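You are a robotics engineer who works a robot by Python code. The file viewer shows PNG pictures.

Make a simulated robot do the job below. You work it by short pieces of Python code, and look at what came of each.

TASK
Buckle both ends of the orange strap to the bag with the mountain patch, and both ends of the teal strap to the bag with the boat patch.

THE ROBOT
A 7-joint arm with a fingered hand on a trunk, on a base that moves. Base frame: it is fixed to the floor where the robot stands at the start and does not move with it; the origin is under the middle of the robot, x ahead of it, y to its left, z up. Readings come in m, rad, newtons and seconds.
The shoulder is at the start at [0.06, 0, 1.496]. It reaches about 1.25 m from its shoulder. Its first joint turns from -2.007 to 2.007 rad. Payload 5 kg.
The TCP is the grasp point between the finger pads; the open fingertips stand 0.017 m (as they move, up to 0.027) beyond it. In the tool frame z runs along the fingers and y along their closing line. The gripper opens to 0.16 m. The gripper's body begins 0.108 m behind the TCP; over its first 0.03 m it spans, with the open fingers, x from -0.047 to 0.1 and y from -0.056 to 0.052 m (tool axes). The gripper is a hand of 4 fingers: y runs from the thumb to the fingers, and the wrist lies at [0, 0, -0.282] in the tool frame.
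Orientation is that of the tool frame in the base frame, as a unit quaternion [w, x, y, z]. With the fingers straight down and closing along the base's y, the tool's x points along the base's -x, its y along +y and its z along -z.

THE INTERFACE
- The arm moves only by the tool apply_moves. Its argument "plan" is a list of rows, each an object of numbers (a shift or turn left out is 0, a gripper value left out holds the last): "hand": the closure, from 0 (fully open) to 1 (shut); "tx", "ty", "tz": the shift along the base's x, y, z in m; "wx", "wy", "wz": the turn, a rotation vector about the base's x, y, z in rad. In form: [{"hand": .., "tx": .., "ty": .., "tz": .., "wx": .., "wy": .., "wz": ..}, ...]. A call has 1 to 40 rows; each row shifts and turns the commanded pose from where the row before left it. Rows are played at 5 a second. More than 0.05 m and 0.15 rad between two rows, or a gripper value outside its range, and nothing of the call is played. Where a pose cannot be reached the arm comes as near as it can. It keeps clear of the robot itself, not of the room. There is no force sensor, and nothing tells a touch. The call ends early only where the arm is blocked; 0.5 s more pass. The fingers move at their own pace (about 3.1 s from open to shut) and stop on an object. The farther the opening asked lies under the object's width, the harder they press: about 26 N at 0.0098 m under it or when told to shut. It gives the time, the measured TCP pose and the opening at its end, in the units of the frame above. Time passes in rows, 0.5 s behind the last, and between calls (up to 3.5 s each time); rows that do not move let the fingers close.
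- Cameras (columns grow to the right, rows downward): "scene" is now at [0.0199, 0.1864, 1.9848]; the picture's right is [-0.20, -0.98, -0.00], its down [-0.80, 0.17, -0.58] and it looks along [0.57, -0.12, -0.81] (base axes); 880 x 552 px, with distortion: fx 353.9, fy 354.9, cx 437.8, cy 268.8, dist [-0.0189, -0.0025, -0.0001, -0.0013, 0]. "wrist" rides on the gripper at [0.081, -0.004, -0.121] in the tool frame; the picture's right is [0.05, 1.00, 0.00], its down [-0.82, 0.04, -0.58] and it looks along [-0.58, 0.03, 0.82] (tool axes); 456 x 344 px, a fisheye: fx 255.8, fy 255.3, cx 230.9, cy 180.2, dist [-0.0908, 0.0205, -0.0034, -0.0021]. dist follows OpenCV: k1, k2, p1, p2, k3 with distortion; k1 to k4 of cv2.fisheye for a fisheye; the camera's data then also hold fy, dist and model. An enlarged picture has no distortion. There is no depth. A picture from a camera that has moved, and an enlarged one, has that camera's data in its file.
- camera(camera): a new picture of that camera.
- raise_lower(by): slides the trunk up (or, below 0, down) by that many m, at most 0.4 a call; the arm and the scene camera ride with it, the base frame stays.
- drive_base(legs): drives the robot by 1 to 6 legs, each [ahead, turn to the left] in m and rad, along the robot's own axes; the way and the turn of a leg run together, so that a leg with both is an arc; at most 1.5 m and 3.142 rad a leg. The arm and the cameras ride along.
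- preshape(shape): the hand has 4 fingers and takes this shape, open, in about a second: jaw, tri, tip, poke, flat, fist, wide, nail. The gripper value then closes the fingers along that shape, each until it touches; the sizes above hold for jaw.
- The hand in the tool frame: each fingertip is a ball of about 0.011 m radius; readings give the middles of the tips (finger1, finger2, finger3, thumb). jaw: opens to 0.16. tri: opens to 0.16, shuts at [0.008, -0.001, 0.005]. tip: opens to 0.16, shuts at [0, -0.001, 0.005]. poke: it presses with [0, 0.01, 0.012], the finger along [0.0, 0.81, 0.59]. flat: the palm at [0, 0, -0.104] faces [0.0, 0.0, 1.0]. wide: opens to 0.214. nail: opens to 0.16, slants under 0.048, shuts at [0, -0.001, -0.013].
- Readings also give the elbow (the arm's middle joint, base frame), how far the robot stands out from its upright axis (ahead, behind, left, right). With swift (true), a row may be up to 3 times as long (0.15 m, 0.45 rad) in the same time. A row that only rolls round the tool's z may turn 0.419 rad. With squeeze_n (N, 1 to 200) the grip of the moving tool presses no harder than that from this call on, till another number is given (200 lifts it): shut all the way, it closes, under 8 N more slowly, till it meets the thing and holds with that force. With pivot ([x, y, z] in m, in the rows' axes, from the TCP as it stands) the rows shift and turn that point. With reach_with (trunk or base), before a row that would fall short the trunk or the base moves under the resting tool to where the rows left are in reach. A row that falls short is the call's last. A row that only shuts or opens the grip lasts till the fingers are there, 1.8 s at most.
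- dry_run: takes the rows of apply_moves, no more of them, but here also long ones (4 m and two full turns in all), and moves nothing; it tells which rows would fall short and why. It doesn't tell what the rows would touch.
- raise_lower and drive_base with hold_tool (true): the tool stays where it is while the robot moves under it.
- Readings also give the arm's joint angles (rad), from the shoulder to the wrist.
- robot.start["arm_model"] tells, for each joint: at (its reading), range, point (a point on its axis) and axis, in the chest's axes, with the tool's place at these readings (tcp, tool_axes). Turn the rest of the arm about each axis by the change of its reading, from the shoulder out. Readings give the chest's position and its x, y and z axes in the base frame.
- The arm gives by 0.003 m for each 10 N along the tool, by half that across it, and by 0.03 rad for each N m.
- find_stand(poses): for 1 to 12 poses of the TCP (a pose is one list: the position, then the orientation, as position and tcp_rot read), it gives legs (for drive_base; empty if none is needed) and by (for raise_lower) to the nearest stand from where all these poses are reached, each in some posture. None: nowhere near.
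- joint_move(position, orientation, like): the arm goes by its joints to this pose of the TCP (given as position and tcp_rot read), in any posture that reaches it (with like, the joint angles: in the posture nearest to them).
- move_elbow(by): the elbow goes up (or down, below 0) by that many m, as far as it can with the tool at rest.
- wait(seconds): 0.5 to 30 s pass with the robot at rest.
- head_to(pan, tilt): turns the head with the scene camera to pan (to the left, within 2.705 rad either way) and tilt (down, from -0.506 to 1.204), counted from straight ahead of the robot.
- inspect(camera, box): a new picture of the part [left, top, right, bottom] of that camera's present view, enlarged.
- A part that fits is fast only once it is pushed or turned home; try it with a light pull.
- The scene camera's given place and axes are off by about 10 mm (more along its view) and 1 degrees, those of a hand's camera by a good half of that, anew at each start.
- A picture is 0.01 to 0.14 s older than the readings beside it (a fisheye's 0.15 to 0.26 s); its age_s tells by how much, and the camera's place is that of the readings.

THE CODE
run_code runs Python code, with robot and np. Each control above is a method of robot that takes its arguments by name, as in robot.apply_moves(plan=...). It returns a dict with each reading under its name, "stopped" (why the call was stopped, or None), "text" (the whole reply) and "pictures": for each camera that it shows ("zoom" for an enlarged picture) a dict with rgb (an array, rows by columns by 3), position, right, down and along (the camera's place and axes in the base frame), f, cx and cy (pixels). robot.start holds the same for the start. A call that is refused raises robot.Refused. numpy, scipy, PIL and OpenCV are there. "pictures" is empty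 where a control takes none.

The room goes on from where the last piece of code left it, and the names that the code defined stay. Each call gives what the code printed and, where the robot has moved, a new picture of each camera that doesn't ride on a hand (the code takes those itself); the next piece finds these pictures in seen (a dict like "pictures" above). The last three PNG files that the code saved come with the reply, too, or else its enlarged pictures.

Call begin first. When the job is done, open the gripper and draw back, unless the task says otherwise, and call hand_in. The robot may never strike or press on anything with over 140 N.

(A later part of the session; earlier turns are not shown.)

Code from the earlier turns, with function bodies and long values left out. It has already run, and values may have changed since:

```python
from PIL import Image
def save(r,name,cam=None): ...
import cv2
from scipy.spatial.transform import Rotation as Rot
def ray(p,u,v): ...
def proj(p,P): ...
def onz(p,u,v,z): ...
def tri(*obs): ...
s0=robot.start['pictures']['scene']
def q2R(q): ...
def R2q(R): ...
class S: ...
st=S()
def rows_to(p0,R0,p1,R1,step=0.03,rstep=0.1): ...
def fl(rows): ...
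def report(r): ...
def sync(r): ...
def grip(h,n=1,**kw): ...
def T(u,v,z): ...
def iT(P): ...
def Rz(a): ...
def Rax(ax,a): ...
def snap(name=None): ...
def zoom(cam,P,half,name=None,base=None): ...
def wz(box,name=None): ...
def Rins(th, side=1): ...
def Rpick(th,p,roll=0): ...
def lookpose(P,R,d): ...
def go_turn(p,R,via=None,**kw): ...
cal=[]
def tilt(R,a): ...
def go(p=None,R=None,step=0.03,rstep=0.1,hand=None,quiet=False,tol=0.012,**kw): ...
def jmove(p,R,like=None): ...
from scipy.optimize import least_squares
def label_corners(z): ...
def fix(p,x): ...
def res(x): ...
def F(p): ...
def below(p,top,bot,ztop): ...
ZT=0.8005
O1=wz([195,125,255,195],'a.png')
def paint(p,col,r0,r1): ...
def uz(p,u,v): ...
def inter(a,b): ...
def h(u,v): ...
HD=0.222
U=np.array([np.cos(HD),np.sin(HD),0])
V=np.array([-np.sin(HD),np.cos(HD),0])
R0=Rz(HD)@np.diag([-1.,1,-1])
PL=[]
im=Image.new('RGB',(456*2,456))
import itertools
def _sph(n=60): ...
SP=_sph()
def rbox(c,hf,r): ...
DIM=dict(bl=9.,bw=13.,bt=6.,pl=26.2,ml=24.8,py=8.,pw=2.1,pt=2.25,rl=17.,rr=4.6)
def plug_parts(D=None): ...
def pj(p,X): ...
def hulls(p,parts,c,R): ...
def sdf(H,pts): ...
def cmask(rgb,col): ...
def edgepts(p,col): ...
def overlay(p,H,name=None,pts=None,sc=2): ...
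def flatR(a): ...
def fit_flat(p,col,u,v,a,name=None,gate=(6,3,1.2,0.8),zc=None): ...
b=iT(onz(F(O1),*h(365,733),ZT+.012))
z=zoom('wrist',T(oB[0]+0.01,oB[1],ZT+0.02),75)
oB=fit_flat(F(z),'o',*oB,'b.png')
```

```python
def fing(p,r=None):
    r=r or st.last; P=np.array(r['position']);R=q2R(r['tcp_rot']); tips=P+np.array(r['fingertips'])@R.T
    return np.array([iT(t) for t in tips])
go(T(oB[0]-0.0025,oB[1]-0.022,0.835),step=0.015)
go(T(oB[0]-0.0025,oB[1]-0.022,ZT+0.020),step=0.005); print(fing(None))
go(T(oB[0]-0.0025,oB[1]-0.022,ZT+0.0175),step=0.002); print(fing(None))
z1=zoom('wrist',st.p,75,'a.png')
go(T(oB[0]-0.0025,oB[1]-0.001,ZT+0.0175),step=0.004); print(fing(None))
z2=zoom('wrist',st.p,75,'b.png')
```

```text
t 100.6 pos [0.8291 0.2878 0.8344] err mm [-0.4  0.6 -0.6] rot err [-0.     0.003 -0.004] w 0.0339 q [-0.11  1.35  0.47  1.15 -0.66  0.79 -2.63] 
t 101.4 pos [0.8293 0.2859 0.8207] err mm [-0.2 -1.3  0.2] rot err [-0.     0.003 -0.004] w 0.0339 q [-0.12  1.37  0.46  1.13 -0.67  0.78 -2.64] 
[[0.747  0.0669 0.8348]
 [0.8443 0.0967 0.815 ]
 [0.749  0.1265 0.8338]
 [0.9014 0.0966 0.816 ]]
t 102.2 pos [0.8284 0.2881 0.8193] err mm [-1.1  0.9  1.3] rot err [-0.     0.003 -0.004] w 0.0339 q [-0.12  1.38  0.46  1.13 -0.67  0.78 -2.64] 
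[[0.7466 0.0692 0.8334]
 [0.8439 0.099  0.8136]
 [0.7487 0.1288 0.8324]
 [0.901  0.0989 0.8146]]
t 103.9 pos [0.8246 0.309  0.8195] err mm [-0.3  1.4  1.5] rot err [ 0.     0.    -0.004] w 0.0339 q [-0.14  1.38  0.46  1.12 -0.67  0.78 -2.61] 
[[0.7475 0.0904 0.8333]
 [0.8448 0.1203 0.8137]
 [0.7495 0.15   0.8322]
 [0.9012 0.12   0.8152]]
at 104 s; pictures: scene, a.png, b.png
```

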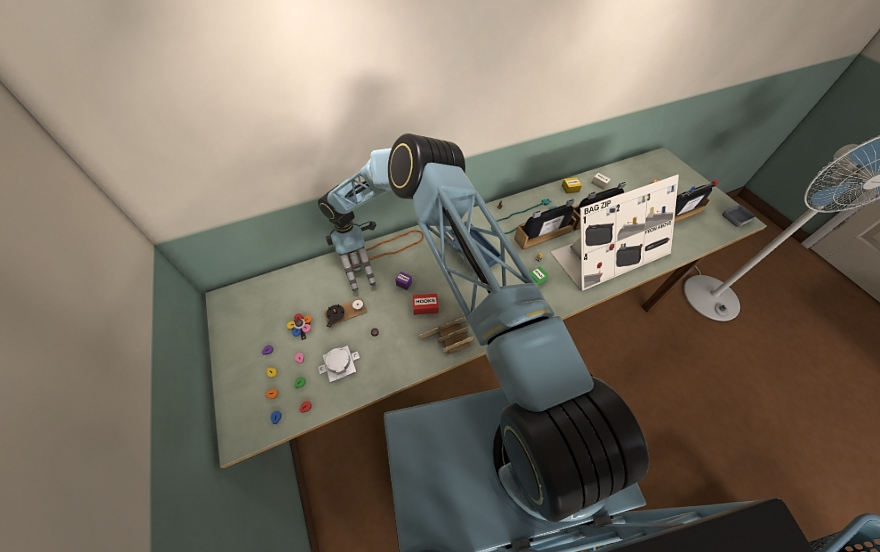

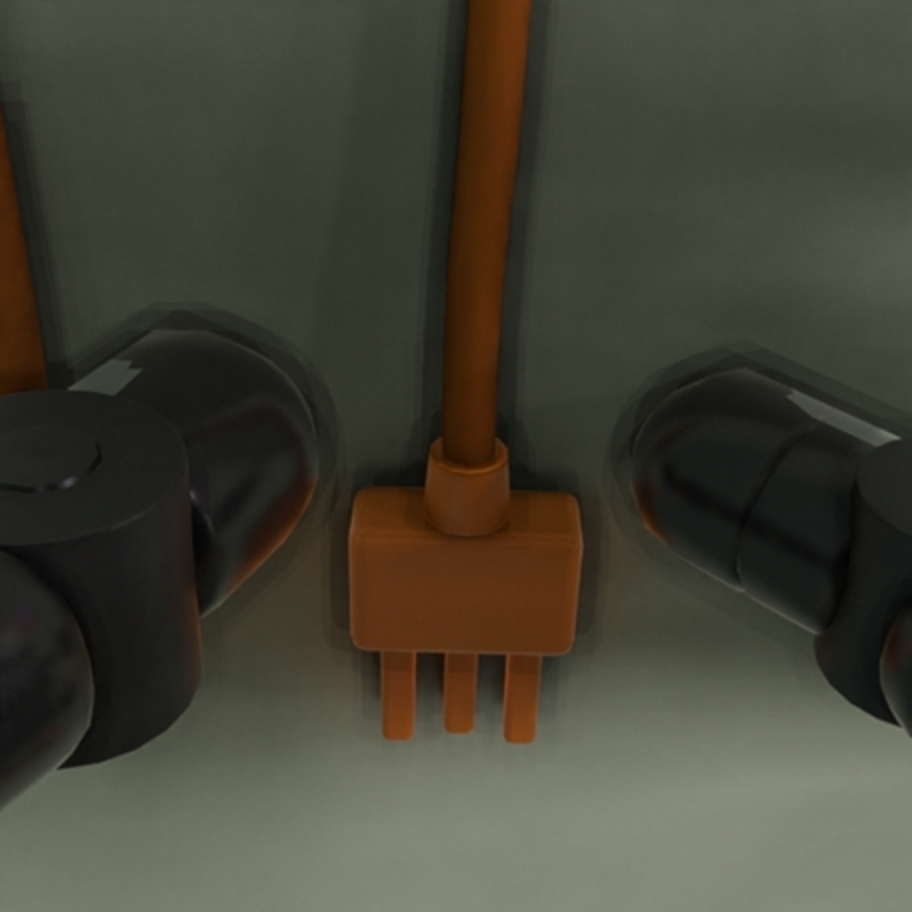

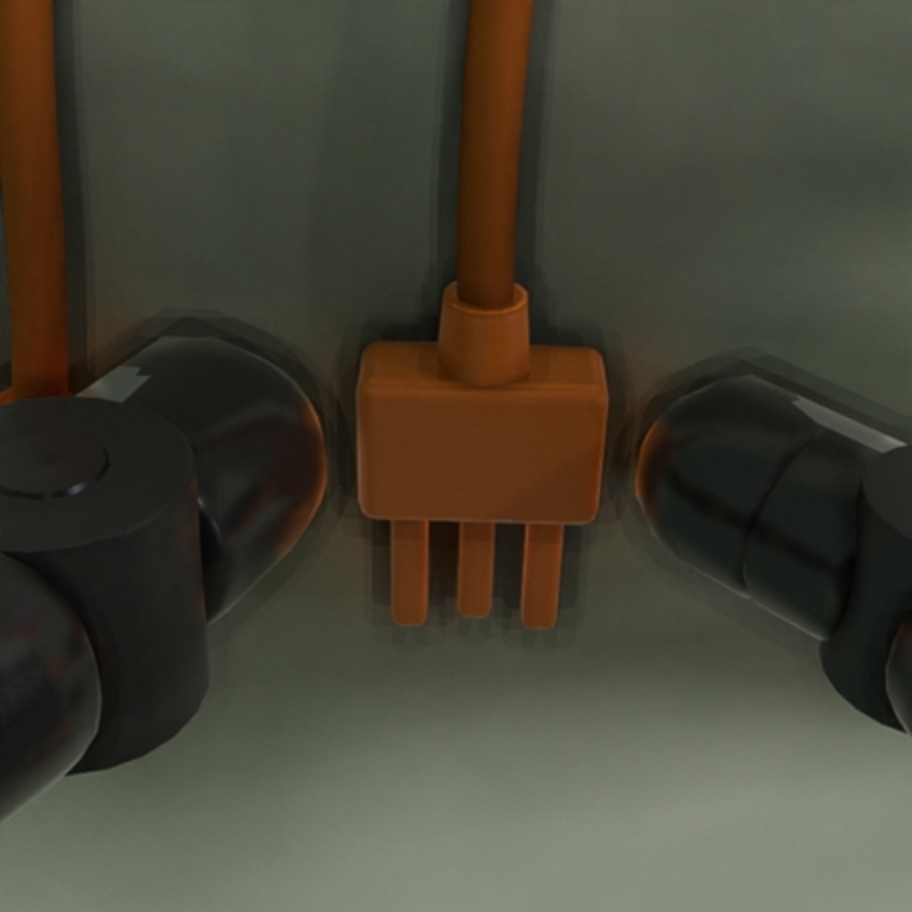

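```python
Cs=[];Ps=[]
for z in cal+[z1,z2]:
    P,R=z['meas']; q=F(z); Cs.append(R.T@np.stack([q['right'],q['down'],q['along']],1)); Ps.append(R.T@(q['position']-P))
CR=Rot.from_matrix(Cs).mean().as_matrix(); CP=np.mean(Ps,0); print(CP,np.std(Ps,0),CR)
def intool(p):
    q=dict(p); q['position']=CP; q['right'],q['down'],q['along']=CR.T; return q
def atpose(p,P,R):
    q=dict(p); q['position']=P+R@CP; q['right'],q['down'],q['along']=(R@CR).T; return q
def fit6(p,col,c,R,name=None,gate=(4,2,1.0,0.6),prior=(0.01,0.3),E=None,quiet=False):
    parts=plug_parts(); E=edgepts(p,col) if E is None else E; x=np.zeros(6)
    pxmm=p['f']/np.linalg.norm(c-p['position'])/1000
    pose=lambda x:(c+x[:3],R@Rot.from_rotvec(x[3:]).as_matrix())
    f=lambda x,P: sdf(hulls(p,parts,*pose(x)),P)/pxmm
    g_=lambda x,P: np.r_[f(x,P),x[:3]/prior[0],x[3:]/prior[1]]
    for g in gate:
        P=E[np.abs(f(x,E))<g]
        x=least_squares(g_,x,args=(P,),x_scale=[1e-3]*3+[.05]*3,loss='soft_l1',f_scale=g/4,jac=lambda x,P:np.stack([(g_(x+d,P)-g_(x-d,P))/(2*d.sum()) for d in np.diag([1e-4]*3+[5e-3]*3)],1),max_nfev=25).x
    c2,R2=pose(x)
    if not quiet: print('fit n',len(P),'rms',np.std(f(x,P)).round(2),'mean',np.mean(f(x,P)).round(2))
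    if name: overlay(p,hulls(p,parts,c2,R2),name)
    return c2,R2
BOX=[160,100,300,240]
def wzt(box=BOX):
    r=robot.inspect(camera='wrist',box=box); p=r['pictures']['zoom']; p['meas']=(np.array(st.last['position']),q2R(st.last['tcp_rot'])); p['cmd']=(st.p.copy(),st.R.copy()); return p
def cen(p,col):
    m=cmask(p['rgb'],col); m[:140]=0; m[:,:170]=0; m[:,310:]=0; return np.argwhere(m).max(0), np.argwhere(m).mean(0)
Rp=st.R.T@flatR(oB[2]); cp=st.R.T@(T(oB[0],oB[1],ZT+.006)-st.p)
for k in range(3):
    z=wzt(); x=fit_flat(atpose(z,st.p,st.R),'o',*oB,gate=(2,1,.6)); c,R=fit6(intool(z),'o',cp,Rp,quiet=True); print(c*1000,st.last['fingertips'][1::2])
    if k<2: go(st.p+[0,0,-0.001]); robot.wait(seconds=0.5)
```

```text
[ 0.0825 -0.0062 -0.119 ] [0.0014 0.0009 0.001 ] [[ 0.0592 -0.8155 -0.5757]
 [ 0.9982  0.0523  0.0286]
 [ 0.0068 -0.5764  0.8172]]
plug at [0.8741 0.1155] angle 91.0 n 540 rms 0.28 mean -0.09
[ 1.0228 -1.6522 13.3531] [[-0.0003, 0.0276, 0.0058], [-0.0003, -0.0288, 0.0043]]
t 104.6 pos [0.8238 0.3081 0.8178] err mm [-1.1  0.5  0.8] rot err [-0.     0.003 -0.004] w 0.0365 q [-0.14  1.38  0.46  1.12 -0.66  0.79 -2.62] 
plug at [0.8752 0.1152] angle 90.5 n 529 rms 0.29 mean -0.15
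[ 1.5482 -2.8237 13.3131] [[-0.0003, 0.0276, 0.0058], [0.0, -0.0298, 0.0027]]
t 105.7 pos [0.8236 0.3087 0.8193] err mm [-1.3  1.1  3.3] rot err [ 0.     0.    -0.004] w 0.0335 q [-0.14  1.38  0.46  1.12 -0.67  0.78 -2.61] 
plug at [0.8754 0.1134] angle 90.1 n 507 rms 0.29 mean -0.14
[ 1.9733 -2.9394 12.7529] [[0.0001, 0.0271, 0.006], [0.0001, -0.0287, 0.0046]]
at 106 s; pictures: scene, 139_zoom.png, 142_zoom.png, 145_zoom.png
```

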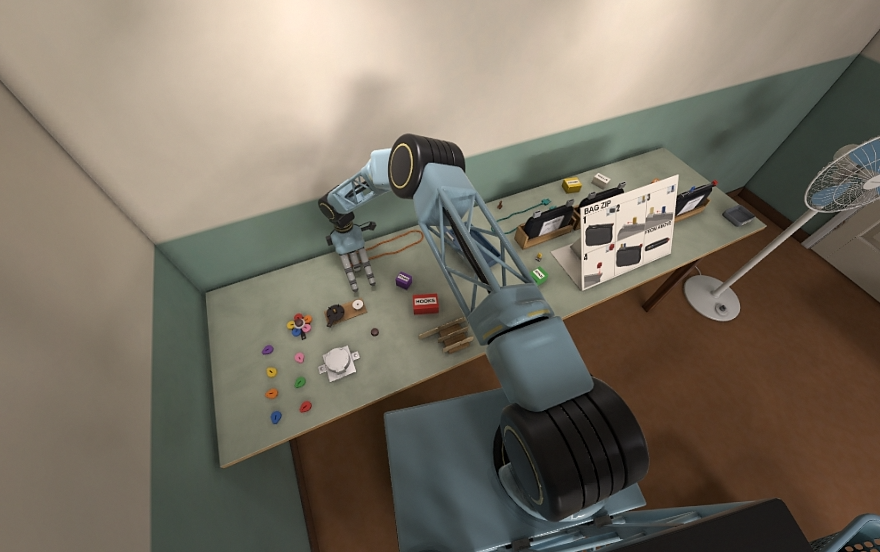

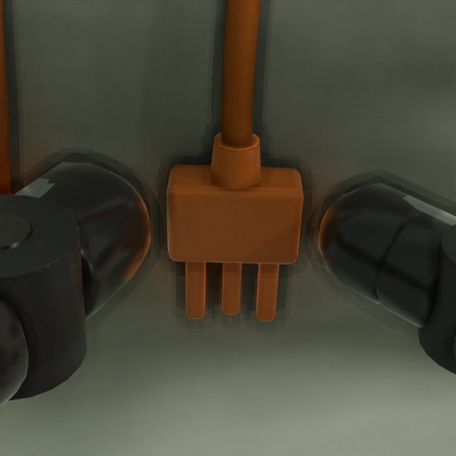

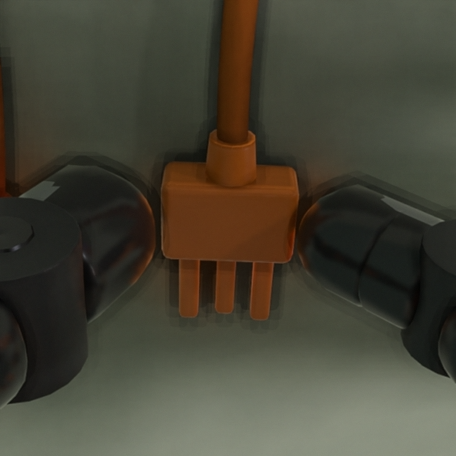

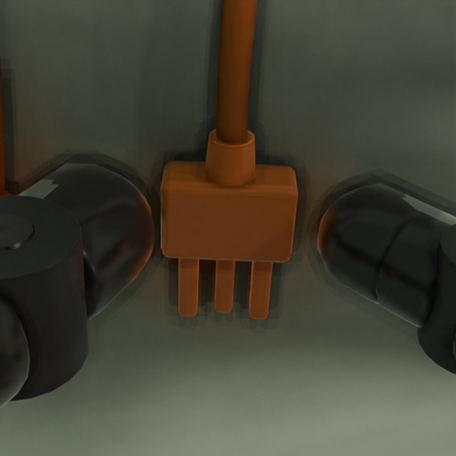

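```python
go(T(0.874,oB[1]-0.001,0.8182))
grip(1.0,3,squeeze_n=15)
z=wzt(); c,R=fit6(intool(z),'o',cp,Rp,'a.png'); print(c*1000,np.degrees(Rot.from_matrix(Rp.T@R).as_rotvec()))
go(st.p+[0,0,0.03],step=0.006)
z=wzt(); c,R=fit6(intool(z),'o',c,R,'b.png'); print(c*1000,np.degrees(Rot.from_matrix(Rp.T@R).as_rotvec()),st.last['fingertips'])
```

```text
t 106.9 pos [0.8247 0.3082 0.8193] err mm [-1.8  0.2  1.1] rot err [-0.     0.003 -0.004] w 0.0349 q [-0.14  1.38  0.46  1.11 -0.66  0.79 -2.62] 
grip 1.0 w 0.0229 tips [[0.0298, 0.1093, -0.0032], [-0.0001, 0.0212, 0.0048], [-0.0297, 0.1097, -0.0044], [0.0001, -0.0229, 0.0043]] None
fit n 591 rms 0.26 mean 0.06
[ 1.5076 -1.4409 12.3511] [-1.0242  2.5153 -0.8043]
t 109.9 pos [0.8259 0.3081 0.8484] err mm [-0.6  0.1  0.2] rot err [-0.     0.003 -0.004] w 0.0229 q [-0.13  1.33  0.47  1.15 -0.66  0.81 -2.62] 
fit n 718 rms 0.25 mean -0.06
[-1.2578 -1.3052 17.4165] [ 1.2992 -1.583  -0.5989] [[0.0297, 0.0947, 0.0041], [-0.0001, 0.0212, 0.0048], [-0.0306, 0.0949, 0.0057], [0.0001, -0.0229, 0.0043]]
at 110 s; pictures: scene, a.png, b.png
```

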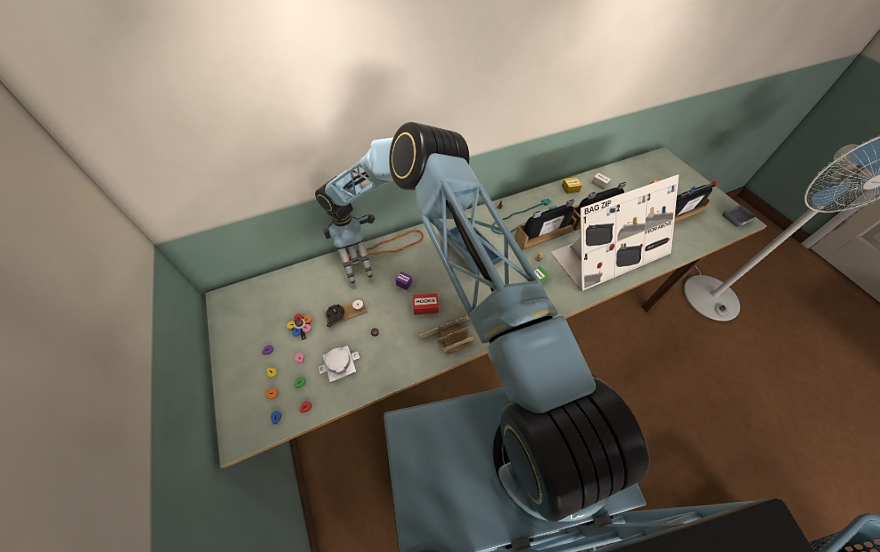

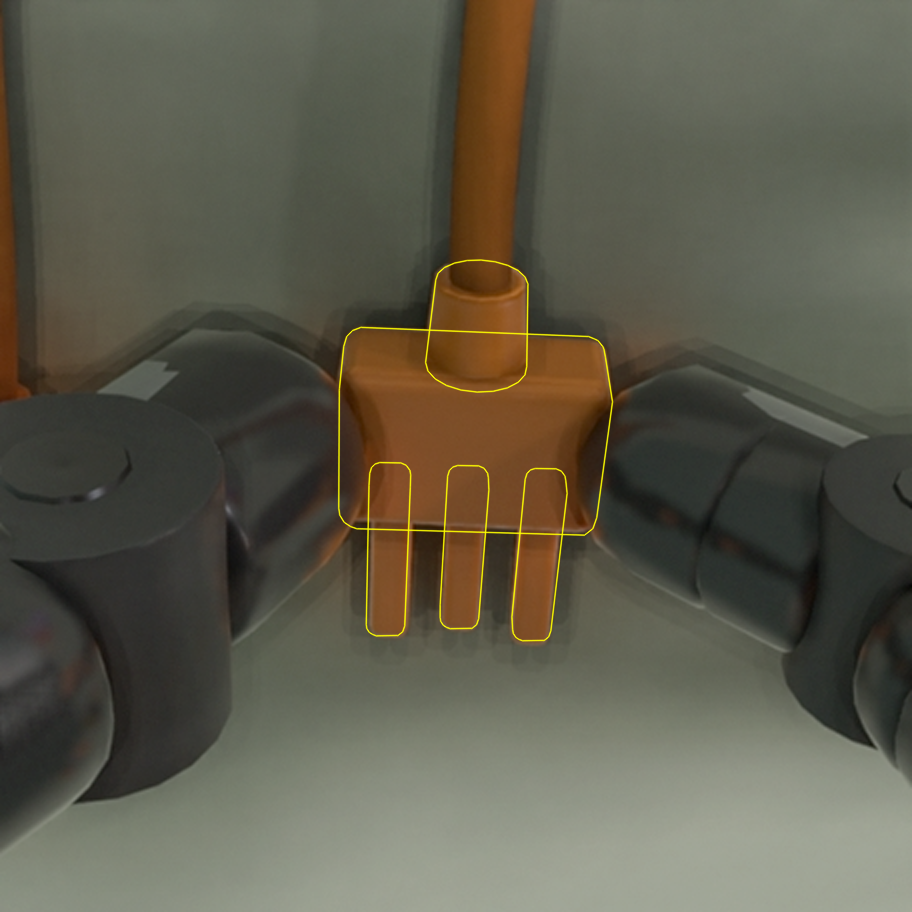

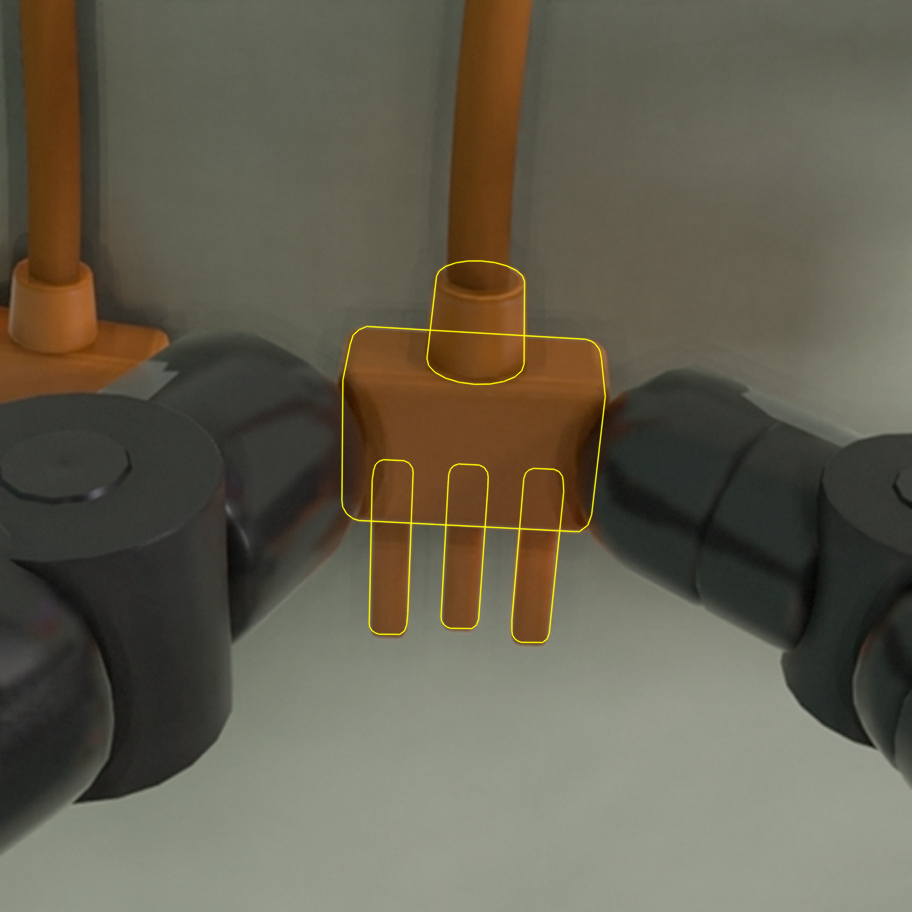

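```python
for k in range(3):
    r=robot.wait(seconds=1.0); st.last=r; print(r['time'],r['gripper_width'],r['fingertips'])
wa=snap('a.png')
```

```text
111.1 0.0229 [[0.0297, 0.0947, 0.0041], [-0.0001, 0.0212, 0.0048], [-0.0306, 0.0949, 0.0057], [0.0001, -0.0229, 0.0043]]
112.1 0.0229 [[0.0297, 0.0947, 0.0041], [-0.0001, 0.0212, 0.0048], [-0.0306, 0.0949, 0.0057], [0.0001, -0.0229, 0.0043]]
113.1 0.0229 [[0.0297, 0.0947, 0.0041], [-0.0001, 0.0212, 0.0048], [-0.0306, 0.0949, 0.0057], [0.0001, -0.0229, 0.0043]]
at 113 s; pictures: scene, a.png
```

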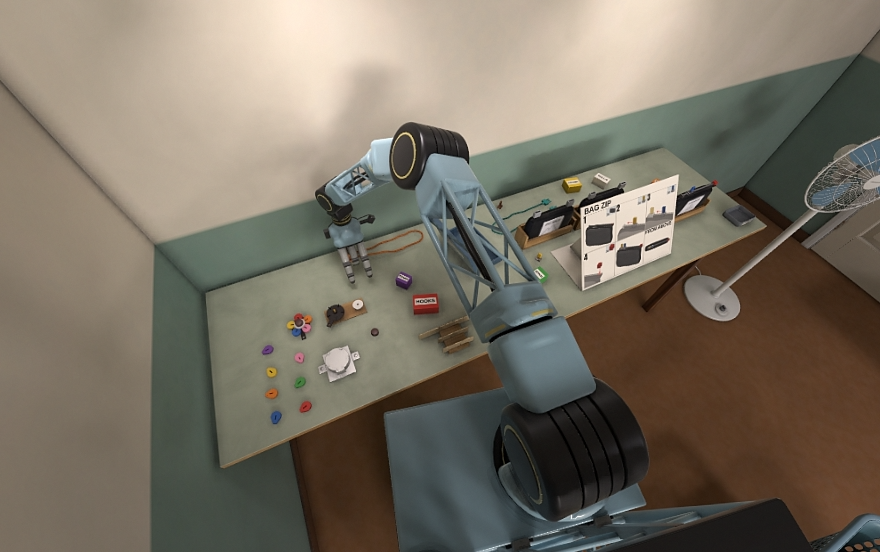

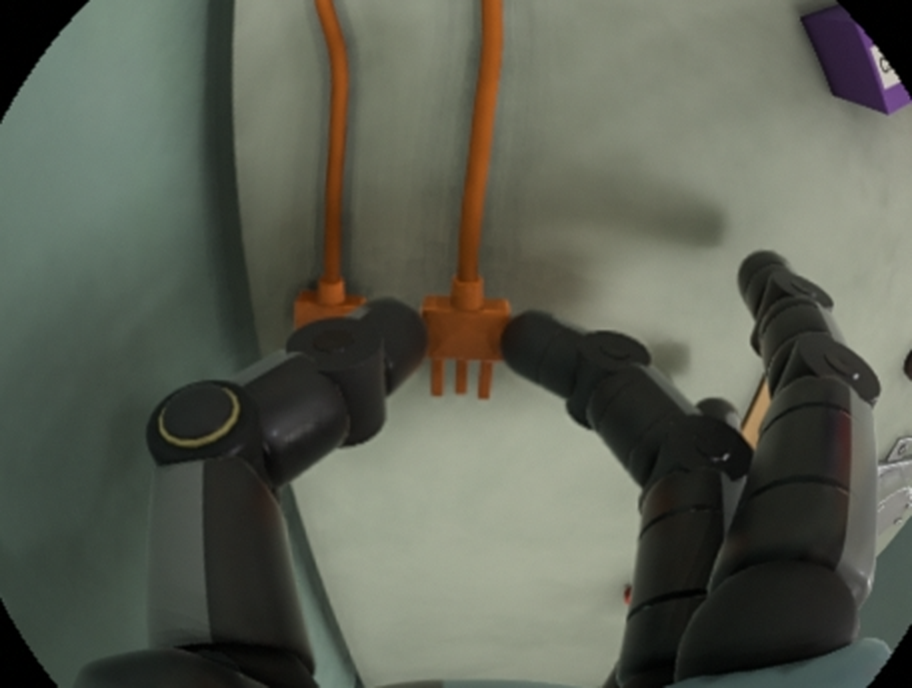

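```python
go(T(0.78,0.15,0.845),step=0.015)
go(T(0.78,0.15,0.826),step=0.006)
z0=wzt()
for sq in (200,):
    for k in range(3):
        r=robot.apply_moves(plan=[dict(hand=1.0)]+[dict(tx=0)]*3,squeeze_n=sq); st.last=r; print(sq,r['time'],r['gripper_width'],r['fingertips'])
z1=wzt()
Image.fromarray(np.hstack([z0['rgb'],z1['rgb']])).resize((1368,684)).save('a.png')
```

```text
t 115.0 pos [0.7273 0.3185 0.8463] err mm [-0.5  0.4  1.3] rot err [-0.002  0.001 -0.004] w 0.0228 q [-0.17  1.21  0.41  1.47 -0.7   0.61 -2.43] 
t 116.2 pos [0.7272 0.3189 0.8261] err mm [-0.6  0.8  0.1] rot err [-0.001  0.008 -0.007] w 0.0228 q [-0.18  1.24  0.41  1.44 -0.7   0.61 -2.43] 
200 117.2 0.0226 [[0.0292, 0.0934, 0.0049], [0.0001, 0.0203, 0.0048], [-0.0292, 0.0961, 0.0035], [0.0003, -0.0222, 0.0035]]
200 118.0 0.0226 [[0.0292, 0.0934, 0.0049], [0.0001, 0.0203, 0.0048], [-0.0292, 0.0961, 0.0035], [0.0003, -0.0222, 0.0035]]
200 118.9 0.0226 [[0.0292, 0.0934, 0.0049], [0.0001, 0.0203, 0.0048], [-0.0292, 0.0961, 0.0035], [0.0003, -0.0222, 0.0035]]
at 119 s; pictures: scene, a.png
```

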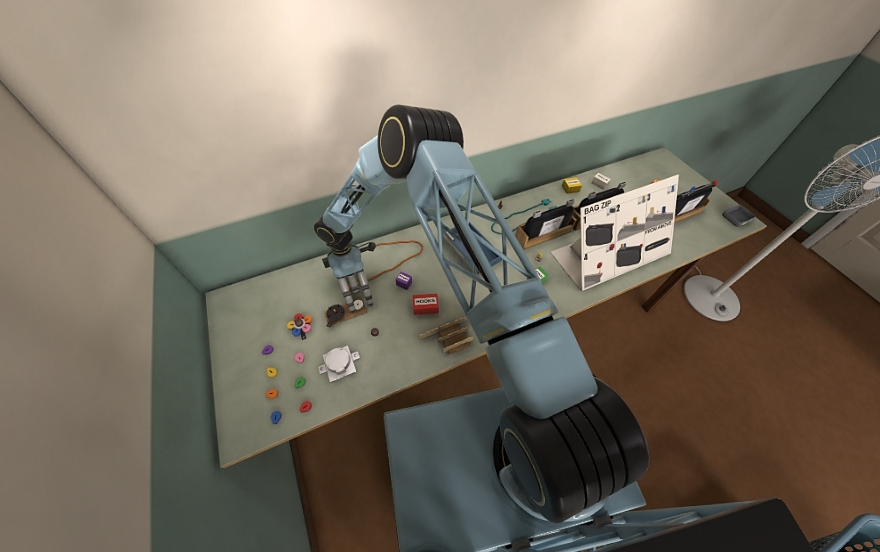

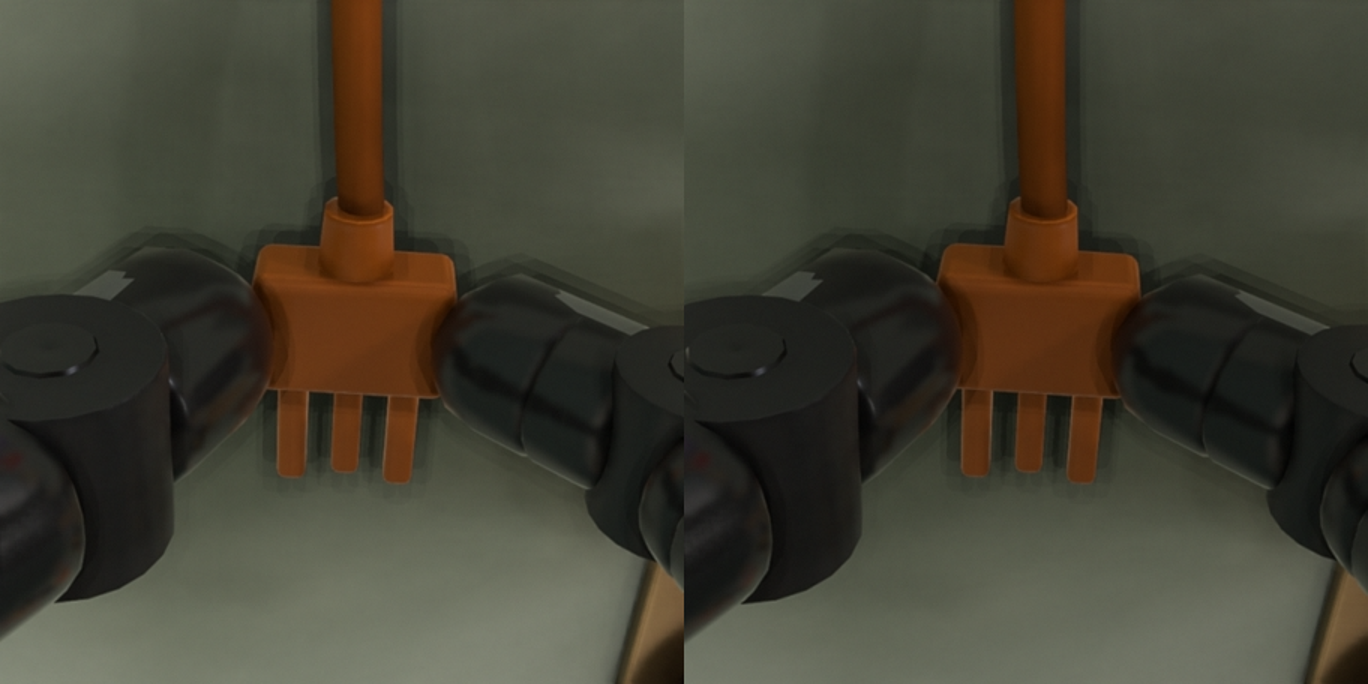

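```python
zoom('scene',T(0.70,0.17,0.81),45,'a.png')
go(T(0.805,0.15,0.826),step=0.01)
for hv in (0.90,0.875):
    for k in range(2):
        r=robot.apply_moves(plan=[dict(hand=hv)]+[dict(tx=0)]*5); st.last=r; print(hv,r['time'],r['gripper_width'],r['fingertips'])
z1=wzt(); Image.fromarray(z1['rgb']).save('b.png')
```

```text
t 120.0 pos [0.7526 0.3248 0.8269] err mm [0.4 1.2 0.9] rot err [-0.003  0.005 -0.007] w 0.0226 q [-0.18  1.28  0.42  1.36 -0.7   0.66 -2.47] 
0.9 121.4 0.0222 [[0.0292, 0.0934, 0.0049], [0.0, 0.0218, 0.0062], [-0.0298, 0.0937, 0.0051], [0.0009, -0.0225, 0.0041]]
0.9 122.7 0.0222 [[0.0292, 0.0934, 0.0049], [0.0, 0.0218, 0.0062], [-0.0298, 0.0937, 0.0051], [0.0009, -0.0225, 0.0041]]
0.875 124.4 0.0228 [[0.0295, 0.095, 0.0035], [0.0, 0.0218, 0.0062], [-0.03, 0.0957, 0.0038], [-0.0001, -0.0243, 0.0037]]
0.875 126.1 0.0219 [[0.0294, 0.1051, -0.0012], [0.0007, 0.0222, 0.0058], [-0.0297, 0.1008, 0.0011], [-0.0001, -0.0243, 0.0037]]
at 126 s; pictures: scene, a.png, b.png
```

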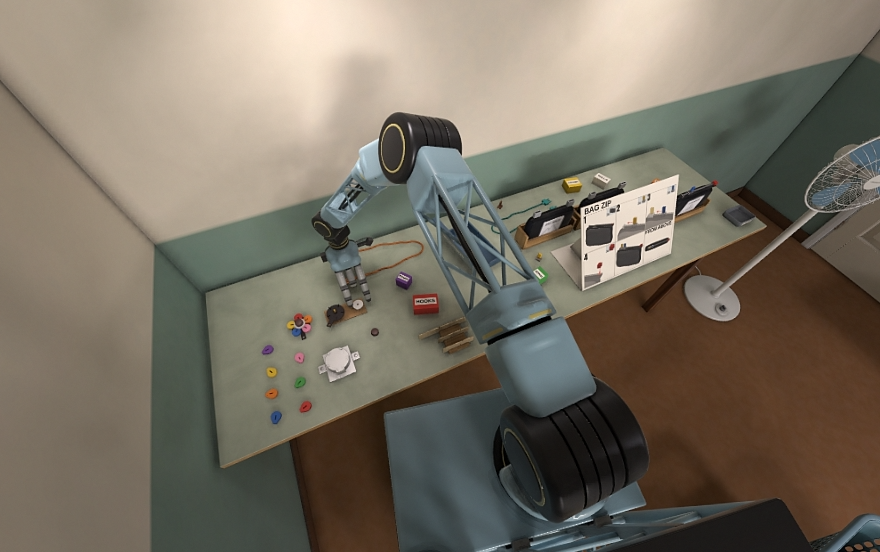

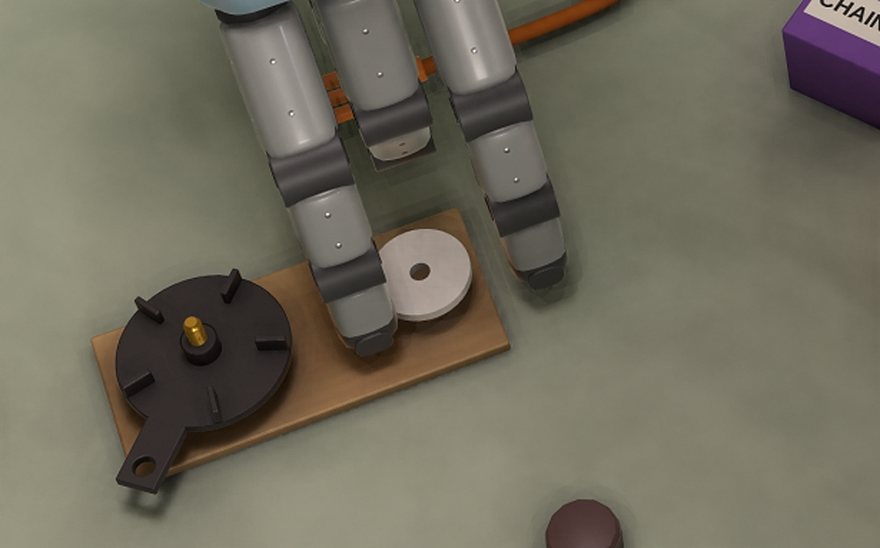

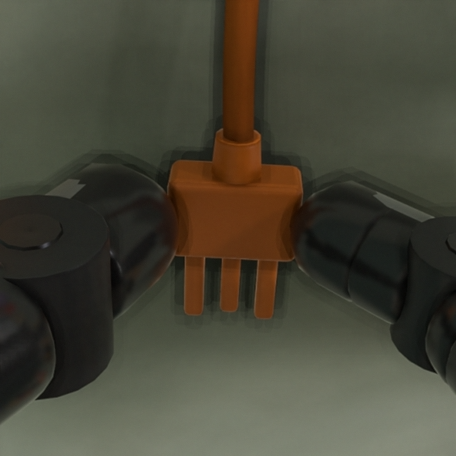

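```python
go(T(0.82,0.15,0.86),step=0.01)
zb=zoom('scene',T(0.70,0.17,0.81),45,'a.png')
print('disc at start',iT(onz(s0,365,325.5,0.812)))
for q in [(460,208),(510,346),(92,340),(150,478)]: print(iT(onz(zb,*q,0.808)))
print('disc',iT(onz(zb,420,271,0.812)))
Image.fromarray(s0['rgb'][305:350,325:385]).resize((900,675),Image.BICUBIC).save('b.png')
```

```text
t 127.3 pos [0.7662 0.327  0.8597] err mm [-0.6  0.1 -0.3] rot err [-0.001 -0.002 -0.001] w 0.0226 q [-0.16  1.24  0.45  1.35 -0.68  0.71 -2.49] 
disc at start [0.7036 0.1778 0.812 ]
[0.7247 0.1565 0.808 ]
[0.6659 0.1574 0.808 ]
[0.7263 0.2847 0.808 ]
[0.6678 0.2799 0.808 ]
disc [0.7038 0.1764 0.812 ]
at 128 s; pictures: scene, a.png, b.png
```

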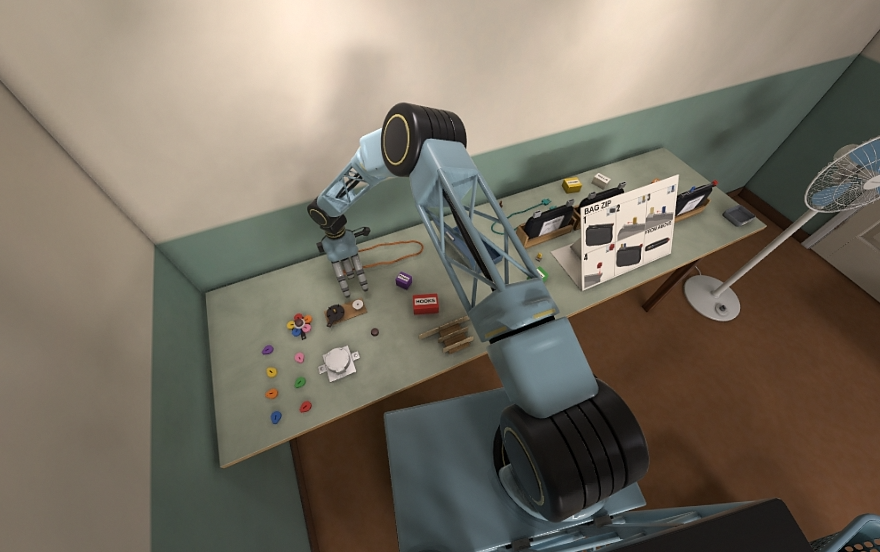

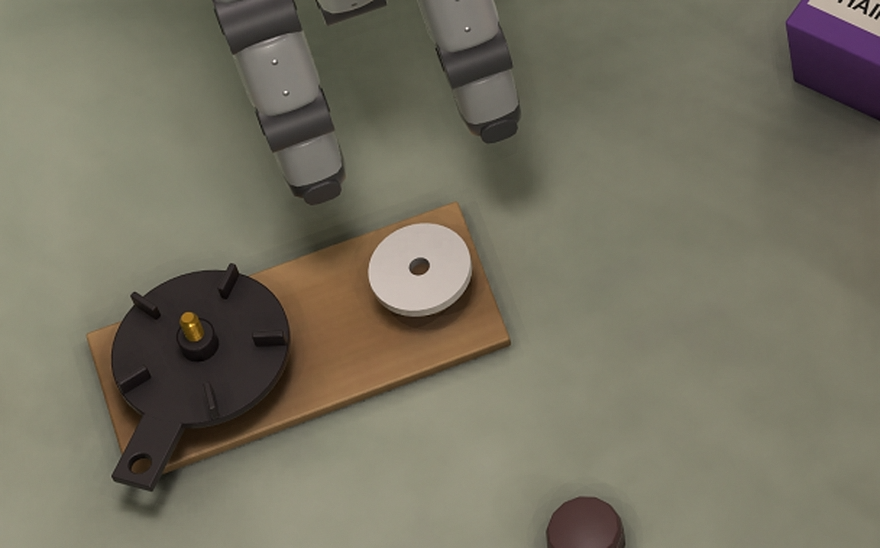

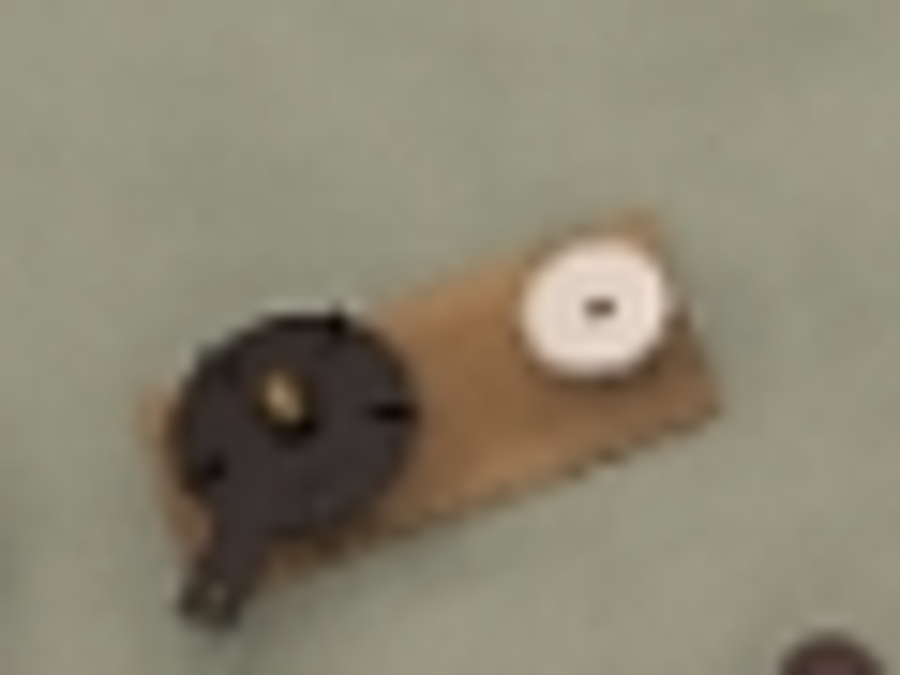

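```python
go(T(0.772,0.085,0.86),step=0.015)
go(T(0.772,0.085,0.825),step=0.008)
go(T(0.772,0.085,0.8195),step=0.003)
grip(0.76,2)
go(T(0.772,0.085,0.92),step=0.02)
z=zoom('wrist',T(0.772,0.085,ZT),60)
oB=fit_flat(F(z),'o',0.773,0.083,np.pi/2,'a.png')
wa=snap('b.png')
```

```text
t 129.3 pos [0.7332 0.2524 0.8605] err mm [-1.1 -0.5  0.5] rot err [ 0.002 -0.001  0.001] w 0.0226 q [-0.08  1.16  0.41  1.55 -0.72  0.58 -2.48] 
t 130.9 pos [0.7336 0.2524 0.8241] err mm [-0.7 -0.5 -0.9] rot err [ 0.     0.    -0.001] w 0.0226 q [-0.09  1.22  0.39  1.51 -0.74  0.56 -2.48] 
t 131.8 pos [0.7335 0.2531 0.8243] err mm [-0.8  0.2  4.8] rot err [-0.001 -0.002 -0.001] w 0.0217 q [-0.09  1.22  0.39  1.51 -0.74  0.56 -2.48] 
grip 0.76 w 0.0396 tips [[0.0301, 0.1235, -0.0136], [0.0006, 0.0304, 0.0068], [-0.0297, 0.1239, -0.0144], [-0.0002, -0.0316, 0.0041]] None
t 135.3 pos [0.7341 0.2525 0.9203] err mm [-0.2 -0.4  0.3] rot err [ 0.     0.    -0.001] w 0.0396 q [-0.05  1.07  0.45  1.59 -0.69  0.64 -2.5 ] 
plug at [0.7728 0.0857] angle 92.6 n 575 rms 0.26 mean -0.01
at 135 s; pictures: scene, a.png, b.png
```

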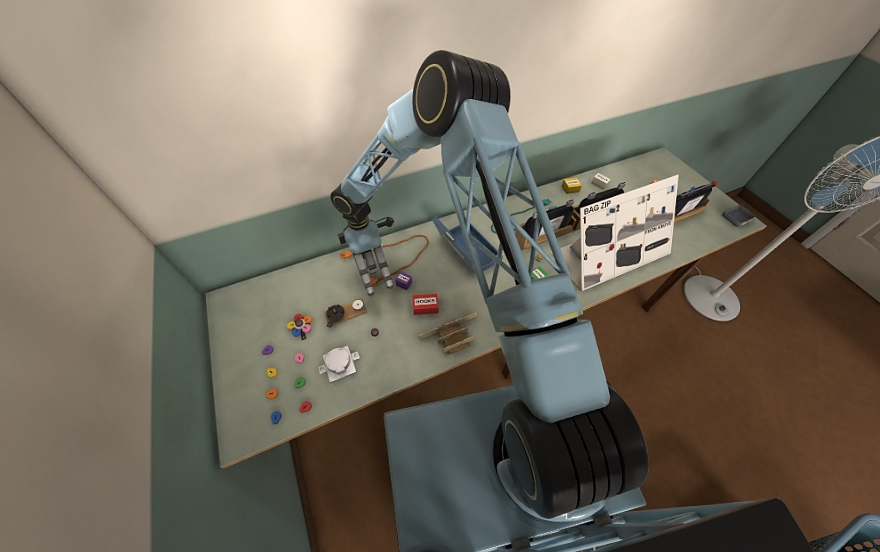

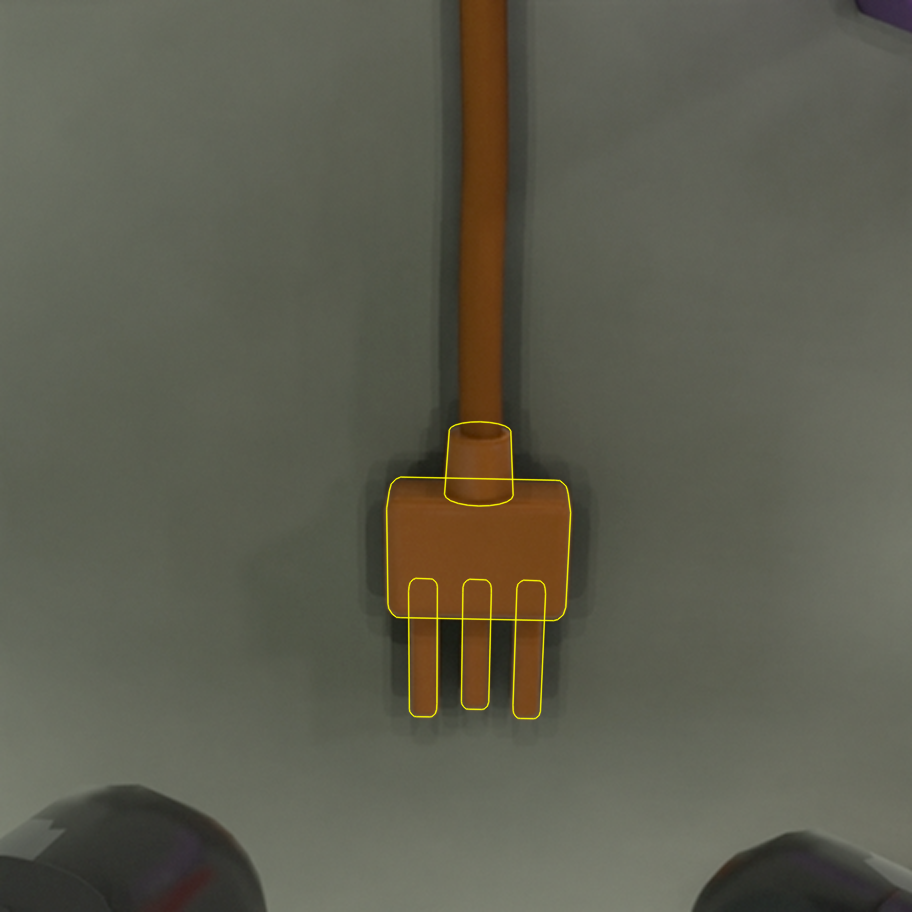

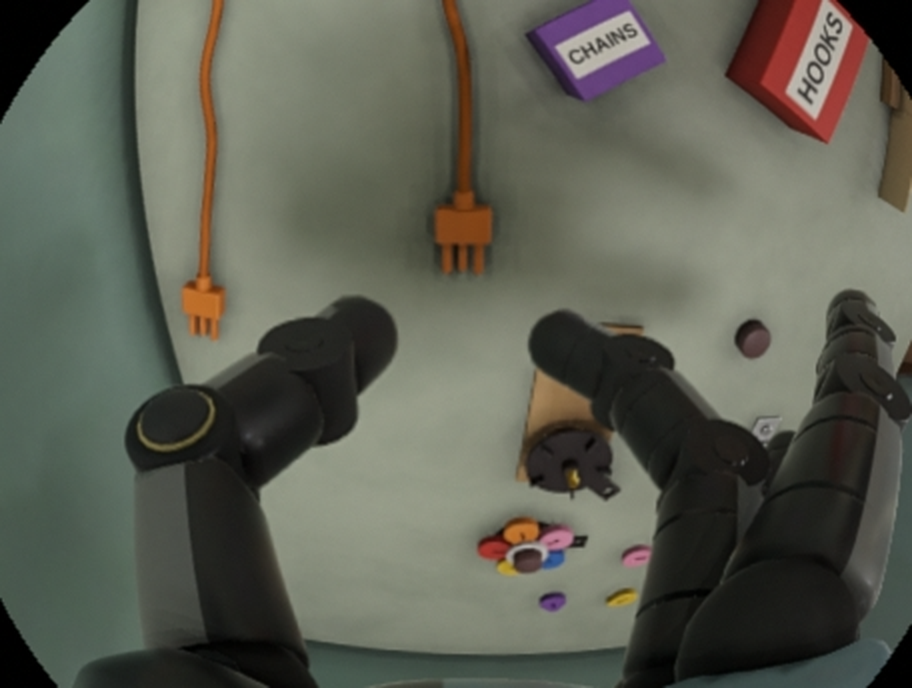

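```python
print('lid',iT(onz(s0,433,245,0.91)),iT(onz(s0,467,290,0.91)))
PIN=np.array([0,-0.001,0.005])
def pdir(a): return np.cos(a)*U+np.sin(a)*V
def pickpose(x,th,roll,hgt,back=0.0):
    R=Rpick(np.radians(th),pdir(x[2]),np.radians(roll))
    return T(x[0],x[1],ZT+hgt)-back*pdir(x[2])-R@PIN,R
p,R=pickpose(oB,44,2.5,0.08); print(R,(R@np.array([[0,0.024,0.006],[0,-0.026,0.004],[-0.03,0.124,-0.015]]).T)[2])
go(T(0.76,0.09,0.98))
go(None,R0,rstep=0.14); go(None,Rz(-np.pi/2)@R0,rstep=0.14)
go(None,R); go(p,R)
z=zoom('wrist',T(oB[0],oB[1],ZT),60)
oB=fit_flat(F(z),'o',*oB,'a.png')
wa=snap('b.png')
```

```text
lid [ 0.8733 -0.1712  0.91  ] [ 0.6331 -0.1976  0.91  ]
[[-0.2134  0.9637 -0.1604]
 [ 0.6618  0.2634  0.7019]
 [ 0.7187  0.0436 -0.694 ]] [-0.0031 -0.0039 -0.0057]
t 136.4 pos [0.7194 0.2551 0.98  ] err mm [-2.1 -0.   0. ] rot err [-0.001 -0.002 -0.001] w 0.0396 q [-0.03  0.97  0.48  1.66 -0.66  0.68 -2.5 ] 
t 139.2 pos [0.7193 0.2544 0.9806] err mm [-2.2 -0.7  0.6] rot err [ 0.006  0.001 -0.006] w 0.0396 q [-0.27  0.9   0.13  1.66 -0.18  0.59 -1.28] 
t 142.0 pos [0.7198 0.2549 0.9802] err mm [-1.7 -0.2  0.2] rot err [-0.001 -0.002 -0.007] w 0.0396 q [-0.54  0.92 -0.24  1.66  0.34  0.61 -0.1 ] 
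t 144.2 pos [0.7208 0.2547 0.9796] err mm [-0.7 -0.4 -0.4] rot err [-0.001 -0.006  0.002] w 0.0396 q [ 0.2   1.09  0.39  1.61  0.65  0.77 -0.8 ] 
t 145.4 pos [0.7363 0.2517 0.886 ] err mm [-0.4  1.2  2. ] rot err [ 0.001 -0.003  0.003] w 0.0396 q [ 0.18  1.26  0.37  1.48  0.64  0.76 -0.86] 
plug at [0.7728 0.0873] angle 92.3 n 728 rms 0.26 mean -0.07
at 145 s; pictures: scene, a.png, b.png
```

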